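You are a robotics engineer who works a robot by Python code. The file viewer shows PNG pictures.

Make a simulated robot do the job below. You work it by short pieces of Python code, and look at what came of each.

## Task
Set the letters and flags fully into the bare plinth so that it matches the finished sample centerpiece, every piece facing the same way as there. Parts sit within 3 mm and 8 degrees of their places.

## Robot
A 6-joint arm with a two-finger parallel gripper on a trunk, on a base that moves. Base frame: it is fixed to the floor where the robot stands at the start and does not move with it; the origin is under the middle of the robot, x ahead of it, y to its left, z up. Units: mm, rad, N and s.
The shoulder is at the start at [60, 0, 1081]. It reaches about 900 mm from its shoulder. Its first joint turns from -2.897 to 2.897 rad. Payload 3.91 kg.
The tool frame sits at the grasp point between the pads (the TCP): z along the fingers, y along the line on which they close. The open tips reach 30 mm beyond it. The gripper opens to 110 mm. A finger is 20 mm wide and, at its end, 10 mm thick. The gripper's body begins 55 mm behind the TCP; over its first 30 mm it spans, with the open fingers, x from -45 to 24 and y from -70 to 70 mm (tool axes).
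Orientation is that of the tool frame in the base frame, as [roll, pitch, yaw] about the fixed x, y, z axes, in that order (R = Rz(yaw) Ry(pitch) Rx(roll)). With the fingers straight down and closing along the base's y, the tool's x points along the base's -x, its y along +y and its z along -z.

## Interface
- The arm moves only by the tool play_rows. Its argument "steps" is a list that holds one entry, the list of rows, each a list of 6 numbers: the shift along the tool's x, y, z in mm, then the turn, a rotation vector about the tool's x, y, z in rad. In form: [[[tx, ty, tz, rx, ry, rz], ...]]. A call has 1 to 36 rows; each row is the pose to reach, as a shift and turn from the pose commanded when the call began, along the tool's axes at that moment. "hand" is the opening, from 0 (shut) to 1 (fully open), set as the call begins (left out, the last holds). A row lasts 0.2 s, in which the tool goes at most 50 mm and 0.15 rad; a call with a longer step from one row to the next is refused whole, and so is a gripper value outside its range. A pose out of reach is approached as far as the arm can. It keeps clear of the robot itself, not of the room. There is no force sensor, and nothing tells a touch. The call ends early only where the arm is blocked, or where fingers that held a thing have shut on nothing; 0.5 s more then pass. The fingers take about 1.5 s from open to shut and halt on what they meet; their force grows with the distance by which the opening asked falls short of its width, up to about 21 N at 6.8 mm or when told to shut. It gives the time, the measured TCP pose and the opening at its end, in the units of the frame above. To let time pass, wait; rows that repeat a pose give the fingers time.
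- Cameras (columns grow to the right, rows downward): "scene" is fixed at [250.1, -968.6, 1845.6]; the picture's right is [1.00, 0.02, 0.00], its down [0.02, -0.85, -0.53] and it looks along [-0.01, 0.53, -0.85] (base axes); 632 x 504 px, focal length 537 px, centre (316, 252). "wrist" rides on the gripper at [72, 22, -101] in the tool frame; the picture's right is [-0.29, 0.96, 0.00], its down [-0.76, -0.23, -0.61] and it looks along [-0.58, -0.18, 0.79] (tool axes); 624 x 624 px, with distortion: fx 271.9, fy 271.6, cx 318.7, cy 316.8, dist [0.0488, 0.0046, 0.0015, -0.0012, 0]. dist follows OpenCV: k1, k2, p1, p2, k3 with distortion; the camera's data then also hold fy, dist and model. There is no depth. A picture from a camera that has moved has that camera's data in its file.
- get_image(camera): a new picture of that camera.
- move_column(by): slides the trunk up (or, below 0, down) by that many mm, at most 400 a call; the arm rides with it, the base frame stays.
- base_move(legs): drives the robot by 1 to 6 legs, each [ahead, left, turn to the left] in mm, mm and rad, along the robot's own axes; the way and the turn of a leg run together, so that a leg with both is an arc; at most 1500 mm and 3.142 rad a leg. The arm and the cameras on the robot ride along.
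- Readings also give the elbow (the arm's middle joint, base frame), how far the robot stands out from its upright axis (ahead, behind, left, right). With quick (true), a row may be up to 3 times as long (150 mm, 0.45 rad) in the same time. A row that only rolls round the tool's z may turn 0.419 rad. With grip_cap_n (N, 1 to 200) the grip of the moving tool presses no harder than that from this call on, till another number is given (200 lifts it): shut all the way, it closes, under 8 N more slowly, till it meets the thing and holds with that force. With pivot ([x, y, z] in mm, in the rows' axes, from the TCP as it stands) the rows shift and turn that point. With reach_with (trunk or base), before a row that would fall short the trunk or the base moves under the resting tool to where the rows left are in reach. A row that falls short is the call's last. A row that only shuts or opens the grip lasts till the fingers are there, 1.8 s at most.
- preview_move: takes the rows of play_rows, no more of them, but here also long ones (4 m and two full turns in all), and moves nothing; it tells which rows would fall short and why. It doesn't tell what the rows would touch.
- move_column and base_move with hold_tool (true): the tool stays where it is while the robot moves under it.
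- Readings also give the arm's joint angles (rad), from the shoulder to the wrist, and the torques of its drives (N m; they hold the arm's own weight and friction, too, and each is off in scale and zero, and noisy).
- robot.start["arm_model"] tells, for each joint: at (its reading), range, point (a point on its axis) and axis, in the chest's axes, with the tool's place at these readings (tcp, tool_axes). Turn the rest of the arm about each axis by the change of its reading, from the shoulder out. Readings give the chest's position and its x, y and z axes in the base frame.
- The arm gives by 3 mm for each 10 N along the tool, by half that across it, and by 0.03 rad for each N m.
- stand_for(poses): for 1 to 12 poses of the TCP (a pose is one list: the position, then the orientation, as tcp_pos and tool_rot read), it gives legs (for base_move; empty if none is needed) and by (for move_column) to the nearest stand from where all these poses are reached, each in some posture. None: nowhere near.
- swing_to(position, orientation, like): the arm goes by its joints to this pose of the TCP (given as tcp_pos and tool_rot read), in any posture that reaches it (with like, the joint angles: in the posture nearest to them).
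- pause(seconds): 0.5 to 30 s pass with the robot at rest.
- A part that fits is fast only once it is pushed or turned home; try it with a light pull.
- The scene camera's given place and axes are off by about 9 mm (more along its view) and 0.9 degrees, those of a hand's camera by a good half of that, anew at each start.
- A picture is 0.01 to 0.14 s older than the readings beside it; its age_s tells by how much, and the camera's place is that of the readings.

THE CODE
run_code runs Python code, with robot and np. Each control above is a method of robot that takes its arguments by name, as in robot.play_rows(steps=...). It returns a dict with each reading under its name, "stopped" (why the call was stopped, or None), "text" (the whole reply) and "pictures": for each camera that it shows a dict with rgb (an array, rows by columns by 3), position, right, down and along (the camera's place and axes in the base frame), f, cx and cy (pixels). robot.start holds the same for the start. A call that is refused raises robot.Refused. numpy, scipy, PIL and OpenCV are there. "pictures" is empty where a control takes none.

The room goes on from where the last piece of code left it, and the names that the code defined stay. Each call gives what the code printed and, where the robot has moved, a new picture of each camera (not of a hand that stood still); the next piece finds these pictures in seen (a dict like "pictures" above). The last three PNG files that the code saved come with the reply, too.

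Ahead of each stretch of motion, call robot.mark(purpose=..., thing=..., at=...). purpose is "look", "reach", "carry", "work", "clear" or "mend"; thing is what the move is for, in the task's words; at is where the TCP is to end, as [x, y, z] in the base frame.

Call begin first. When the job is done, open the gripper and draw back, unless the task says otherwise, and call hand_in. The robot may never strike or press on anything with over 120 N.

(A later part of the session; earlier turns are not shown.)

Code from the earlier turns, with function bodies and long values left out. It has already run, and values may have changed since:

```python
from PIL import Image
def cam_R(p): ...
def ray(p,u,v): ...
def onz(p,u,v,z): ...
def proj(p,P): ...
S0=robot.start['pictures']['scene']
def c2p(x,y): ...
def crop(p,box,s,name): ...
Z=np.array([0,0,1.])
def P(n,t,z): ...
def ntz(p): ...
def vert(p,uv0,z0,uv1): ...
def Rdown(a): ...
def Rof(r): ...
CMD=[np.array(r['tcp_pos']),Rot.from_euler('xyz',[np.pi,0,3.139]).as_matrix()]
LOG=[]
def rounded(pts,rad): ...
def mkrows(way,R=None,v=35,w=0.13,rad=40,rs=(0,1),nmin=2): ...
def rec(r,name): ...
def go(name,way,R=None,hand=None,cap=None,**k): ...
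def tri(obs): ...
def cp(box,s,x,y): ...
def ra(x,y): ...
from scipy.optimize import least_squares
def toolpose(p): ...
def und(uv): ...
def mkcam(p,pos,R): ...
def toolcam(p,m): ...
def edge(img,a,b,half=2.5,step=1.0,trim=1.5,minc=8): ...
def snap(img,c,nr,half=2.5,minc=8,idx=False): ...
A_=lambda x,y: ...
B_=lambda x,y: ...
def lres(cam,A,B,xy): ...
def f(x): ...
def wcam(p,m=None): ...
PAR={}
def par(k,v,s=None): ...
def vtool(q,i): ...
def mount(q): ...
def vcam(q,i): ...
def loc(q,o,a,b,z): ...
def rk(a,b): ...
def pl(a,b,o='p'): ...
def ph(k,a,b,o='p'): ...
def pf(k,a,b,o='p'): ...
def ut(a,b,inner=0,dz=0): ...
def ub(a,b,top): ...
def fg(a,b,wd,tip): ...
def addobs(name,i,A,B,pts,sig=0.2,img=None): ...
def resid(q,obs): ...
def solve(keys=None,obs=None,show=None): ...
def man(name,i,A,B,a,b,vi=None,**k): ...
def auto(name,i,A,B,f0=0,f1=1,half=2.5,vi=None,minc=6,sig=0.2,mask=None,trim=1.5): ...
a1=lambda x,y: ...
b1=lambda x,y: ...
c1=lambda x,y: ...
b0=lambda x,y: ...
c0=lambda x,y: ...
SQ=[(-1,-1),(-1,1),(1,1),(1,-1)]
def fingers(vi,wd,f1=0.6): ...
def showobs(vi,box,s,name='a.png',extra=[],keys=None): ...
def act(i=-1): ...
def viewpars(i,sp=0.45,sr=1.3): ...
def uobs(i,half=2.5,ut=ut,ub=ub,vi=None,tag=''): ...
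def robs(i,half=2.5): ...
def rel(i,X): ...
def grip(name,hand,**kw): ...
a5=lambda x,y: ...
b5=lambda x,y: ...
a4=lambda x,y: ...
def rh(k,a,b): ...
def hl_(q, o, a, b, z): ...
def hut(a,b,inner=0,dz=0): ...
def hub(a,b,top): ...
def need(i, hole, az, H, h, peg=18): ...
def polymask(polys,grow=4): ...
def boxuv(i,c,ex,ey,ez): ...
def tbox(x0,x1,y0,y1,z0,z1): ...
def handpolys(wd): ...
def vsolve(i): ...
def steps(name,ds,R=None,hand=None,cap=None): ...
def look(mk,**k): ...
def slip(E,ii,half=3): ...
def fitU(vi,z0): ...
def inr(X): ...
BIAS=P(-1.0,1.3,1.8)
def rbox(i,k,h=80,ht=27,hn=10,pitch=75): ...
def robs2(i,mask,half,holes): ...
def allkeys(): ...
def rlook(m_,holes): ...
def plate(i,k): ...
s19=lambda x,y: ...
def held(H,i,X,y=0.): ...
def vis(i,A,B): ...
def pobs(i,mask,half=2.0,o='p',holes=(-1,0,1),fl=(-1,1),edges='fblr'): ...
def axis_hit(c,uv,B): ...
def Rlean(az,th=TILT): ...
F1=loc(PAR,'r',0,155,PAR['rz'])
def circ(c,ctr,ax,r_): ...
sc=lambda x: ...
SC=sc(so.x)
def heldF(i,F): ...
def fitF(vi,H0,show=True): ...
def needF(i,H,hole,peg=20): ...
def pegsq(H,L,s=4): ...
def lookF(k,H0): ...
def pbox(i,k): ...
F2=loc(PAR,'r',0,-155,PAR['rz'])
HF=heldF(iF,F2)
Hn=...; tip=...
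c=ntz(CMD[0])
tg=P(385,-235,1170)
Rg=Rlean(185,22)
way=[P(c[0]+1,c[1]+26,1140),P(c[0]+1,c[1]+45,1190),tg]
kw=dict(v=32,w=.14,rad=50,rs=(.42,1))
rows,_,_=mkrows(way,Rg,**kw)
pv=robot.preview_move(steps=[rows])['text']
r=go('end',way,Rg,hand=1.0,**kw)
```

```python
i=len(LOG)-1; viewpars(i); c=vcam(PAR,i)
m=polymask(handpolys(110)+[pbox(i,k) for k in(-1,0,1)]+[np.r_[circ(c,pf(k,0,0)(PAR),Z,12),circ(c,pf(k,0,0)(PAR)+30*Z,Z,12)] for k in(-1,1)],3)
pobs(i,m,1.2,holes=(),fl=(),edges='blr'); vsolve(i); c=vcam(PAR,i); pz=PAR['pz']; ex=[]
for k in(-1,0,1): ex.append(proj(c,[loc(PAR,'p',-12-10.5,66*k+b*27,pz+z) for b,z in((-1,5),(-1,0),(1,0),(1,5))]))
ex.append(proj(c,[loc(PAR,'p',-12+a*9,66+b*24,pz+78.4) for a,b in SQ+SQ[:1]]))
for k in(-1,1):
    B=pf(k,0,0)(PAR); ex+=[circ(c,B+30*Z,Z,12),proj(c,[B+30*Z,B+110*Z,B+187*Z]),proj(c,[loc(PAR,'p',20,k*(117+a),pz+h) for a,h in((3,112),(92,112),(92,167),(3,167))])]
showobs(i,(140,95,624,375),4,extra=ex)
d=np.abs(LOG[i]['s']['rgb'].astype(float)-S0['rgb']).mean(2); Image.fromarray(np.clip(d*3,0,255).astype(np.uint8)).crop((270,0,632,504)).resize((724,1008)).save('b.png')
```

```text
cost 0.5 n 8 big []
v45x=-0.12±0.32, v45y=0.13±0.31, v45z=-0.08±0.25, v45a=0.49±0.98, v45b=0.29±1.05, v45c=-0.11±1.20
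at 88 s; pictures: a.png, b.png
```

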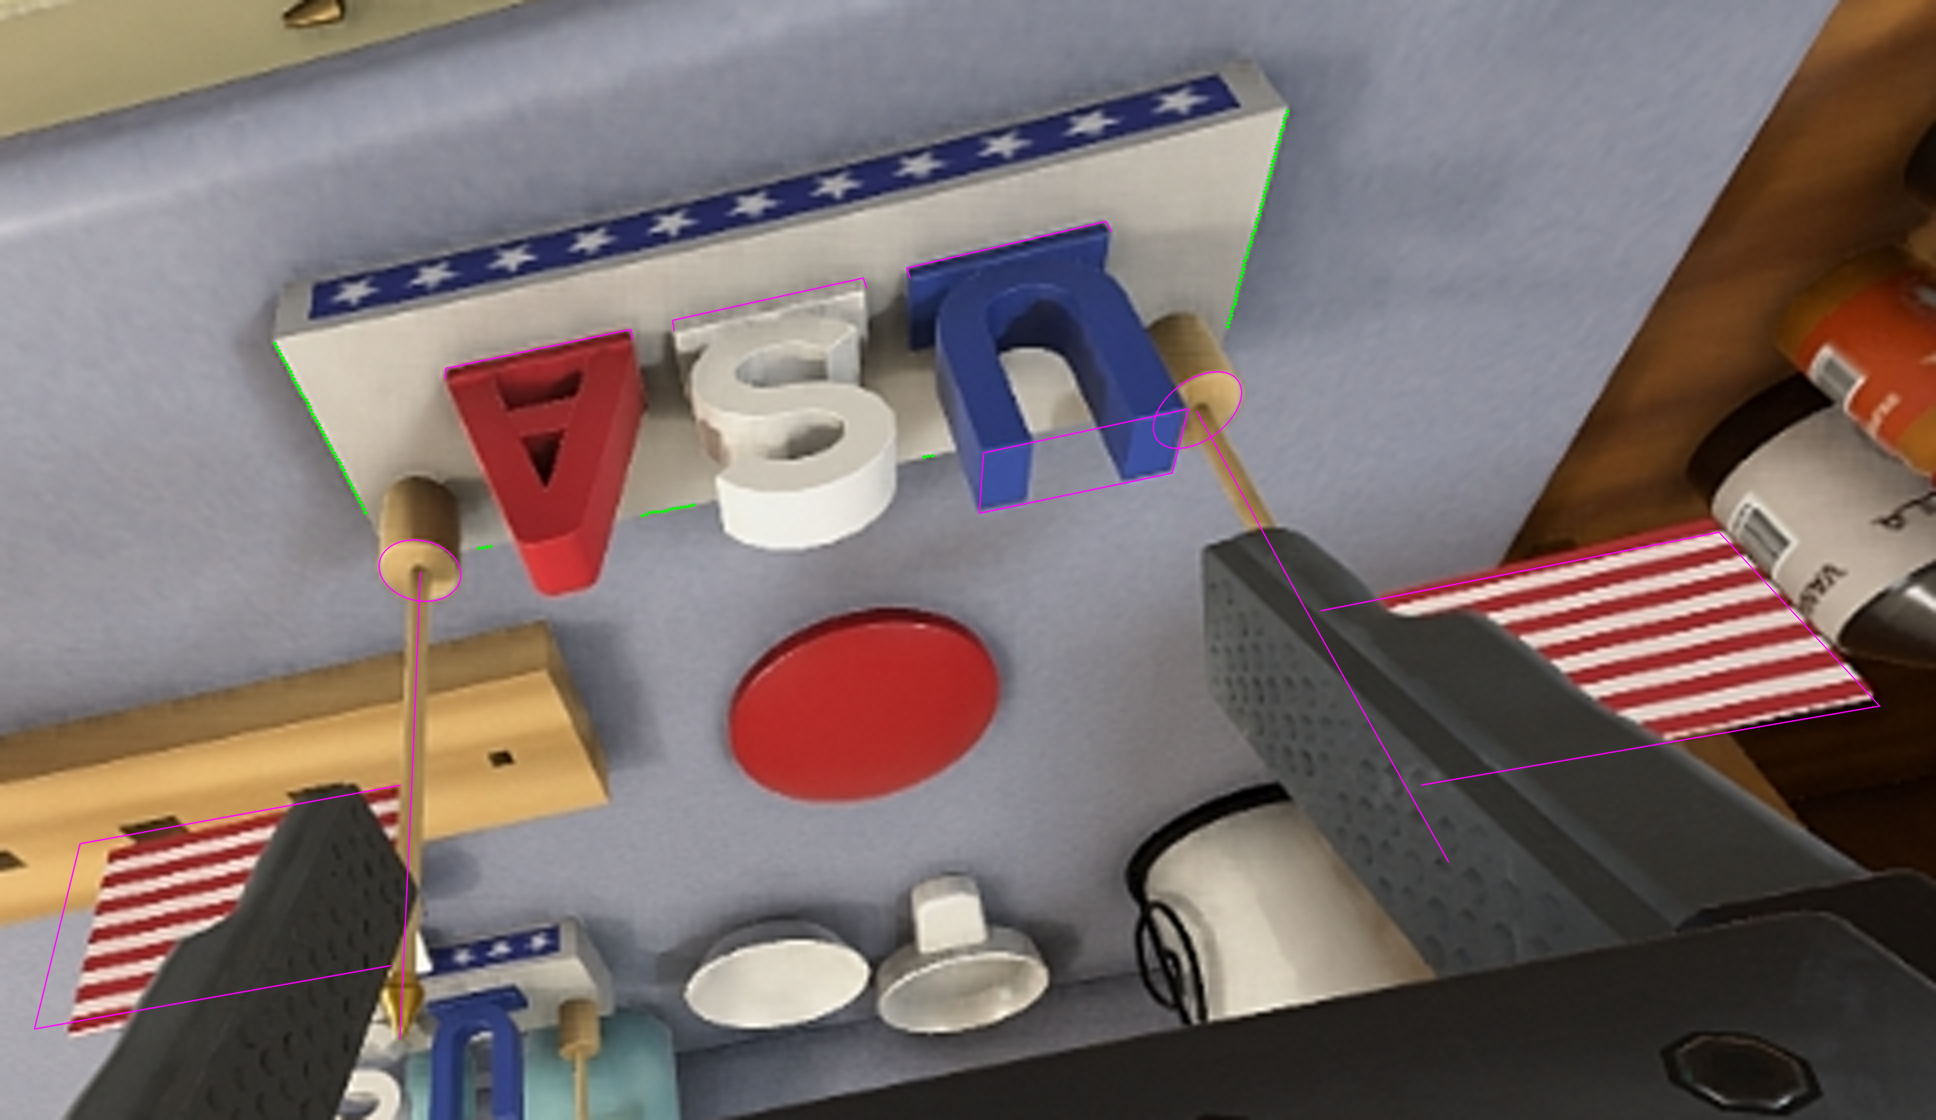

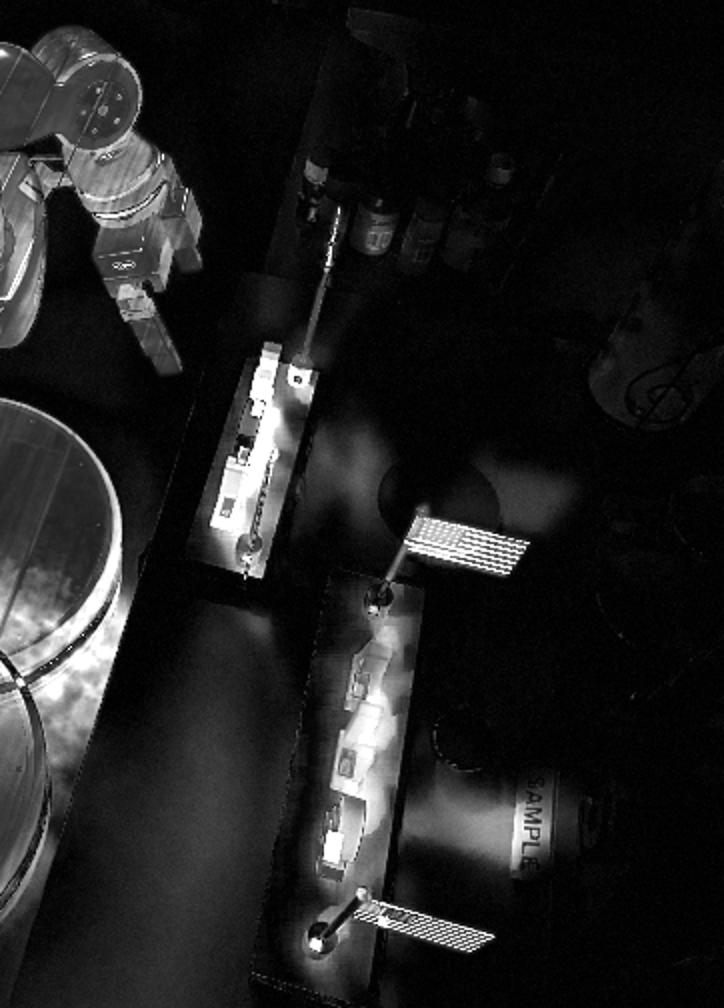

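```python
e4=lambda x,y:cp((140,95),4,x,y); img=LOG[i]['w']['rgb']
cs={-1:[e4(109,849),e4(68,1034)],1:[e4(1711,519),e4(1876,698)]}
o=loc(PAR,'p',0,0,0); pn_=loc(PAR,'p',1,0,0)-o; pt_=loc(PAR,'p',0,1,0)-o
for k in(-1,1):
    B=pf(k,0,0)(PAR)
    for uv,h in zip(cs[k],(112,167)):
        d=onz(c,*uv,pz+h)-B; print(k,h,round(d@pn_,1),round(d@pt_,1),'len',round(np.hypot(d@pn_,d@pt_),1),'yaw',round(np.degrees(np.arctan2(d@pn_,k*d@pt_)),1))
def f(x):
    L,h0,h1=x[:3]; out=[]
    for k,y in((-1,x[3]),(1,x[4])):
        B=pf(k,0,0)(PAR); dv=np.sin(np.radians(y))*pn_+k*np.cos(np.radians(y))*pt_
        out+=list((proj(c,[B+L*dv+h0*Z,B+L*dv+h1*Z])-cs[k]).ravel())
    out+=[(proj(c,[pf(-1,0,0)(PAR)-3*pt_+h0*Z])[0]-e4(399,785))[1]]
    rn_=loc(PAR,'r',1,0,0)-loc(PAR,'r',0,0,0); s6=lambda x,y:cp((390,240),6,x,y)
    for F,u in((F1,[s6(808,288),s6(871,188)]),(F2,[s6(693,1418),s6(766,1369)])): out+=list((proj(SC,[F+L*rn_+h0*Z,F+L*rn_+h1*Z])-u).ravel())
    return np.array(out)
so=least_squares(f,[90,112,167,0,0]); print(so.x,so.fun)
crop(LOG[i]['w'],(145,275,265,365),11,'a.png'); crop(LOG[i]['s'],(360,90,460,310),6,'b.png')
```

```text
-1 112 4.5 -86.9 len 87.0 yaw 3.0
-1 167 5.5 -87.4 len 87.6 yaw 3.6
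1 112 -5.0 87.6 len 87.7 yaw -3.3
1 167 -3.3 89.3 len 89.4 yaw -2.1
[ 87.624 112.153 167.772   3.367  -3.339] [-0.179  0.509 -0.489  0.594  0.002  0.07  -0.224 -0.322  0.062 -0.899
  0.394  0.15   0.326 -0.728  0.46   0.026  0.731]
at 88 s; pictures: a.png, b.png
```

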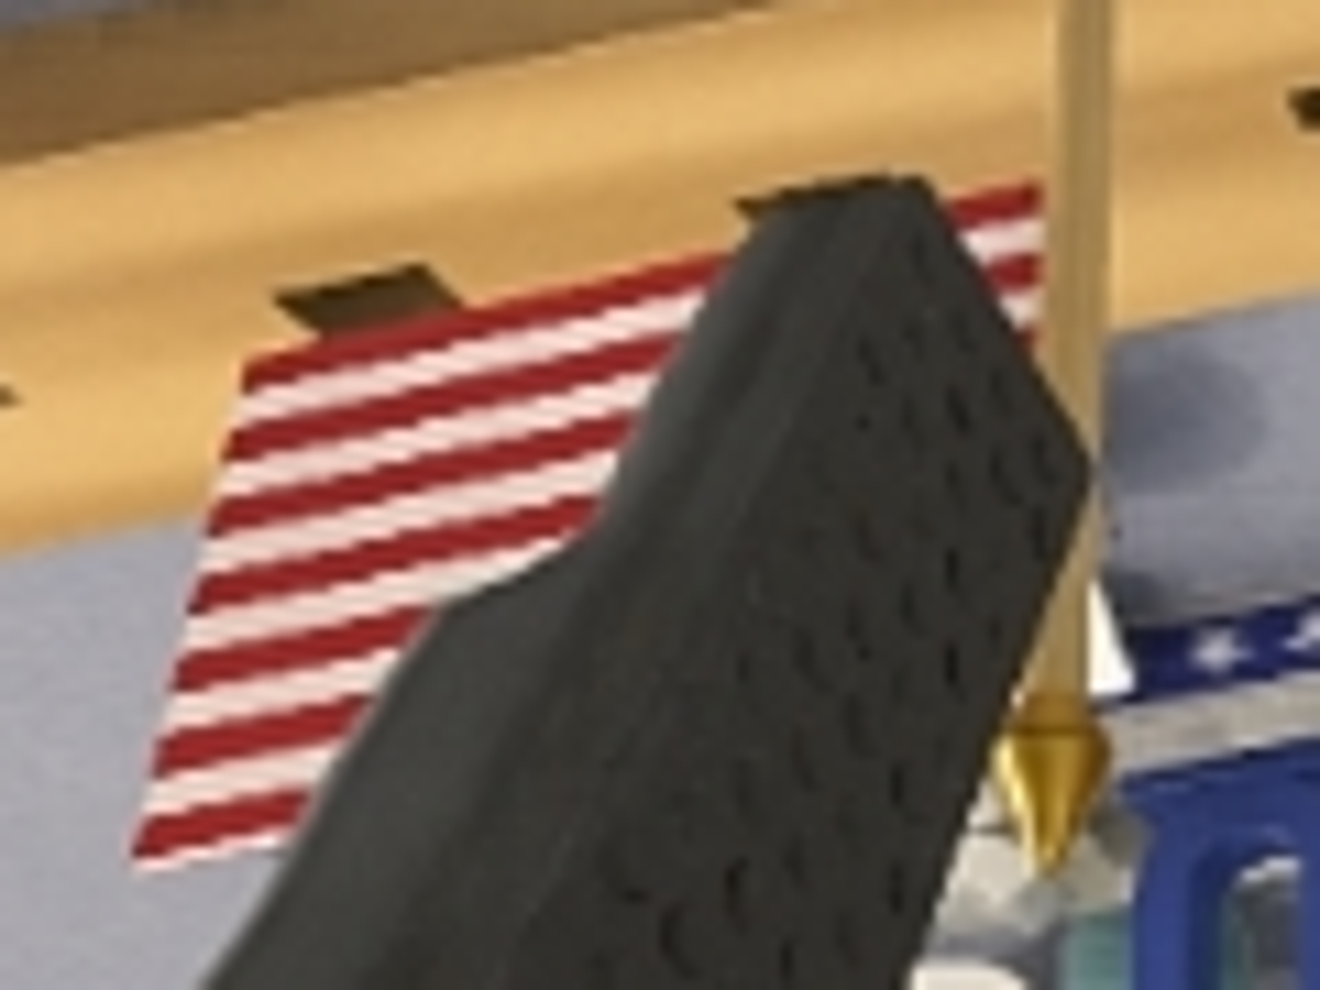

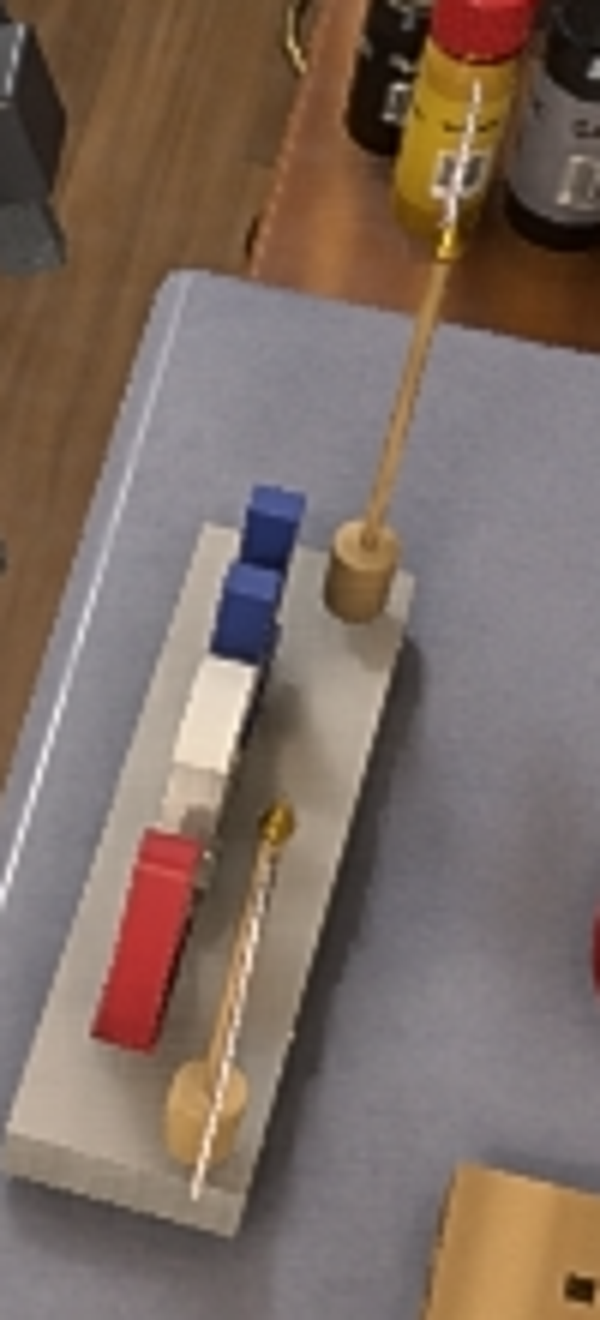

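Request:
hand_in()

```text
Handed in.
```

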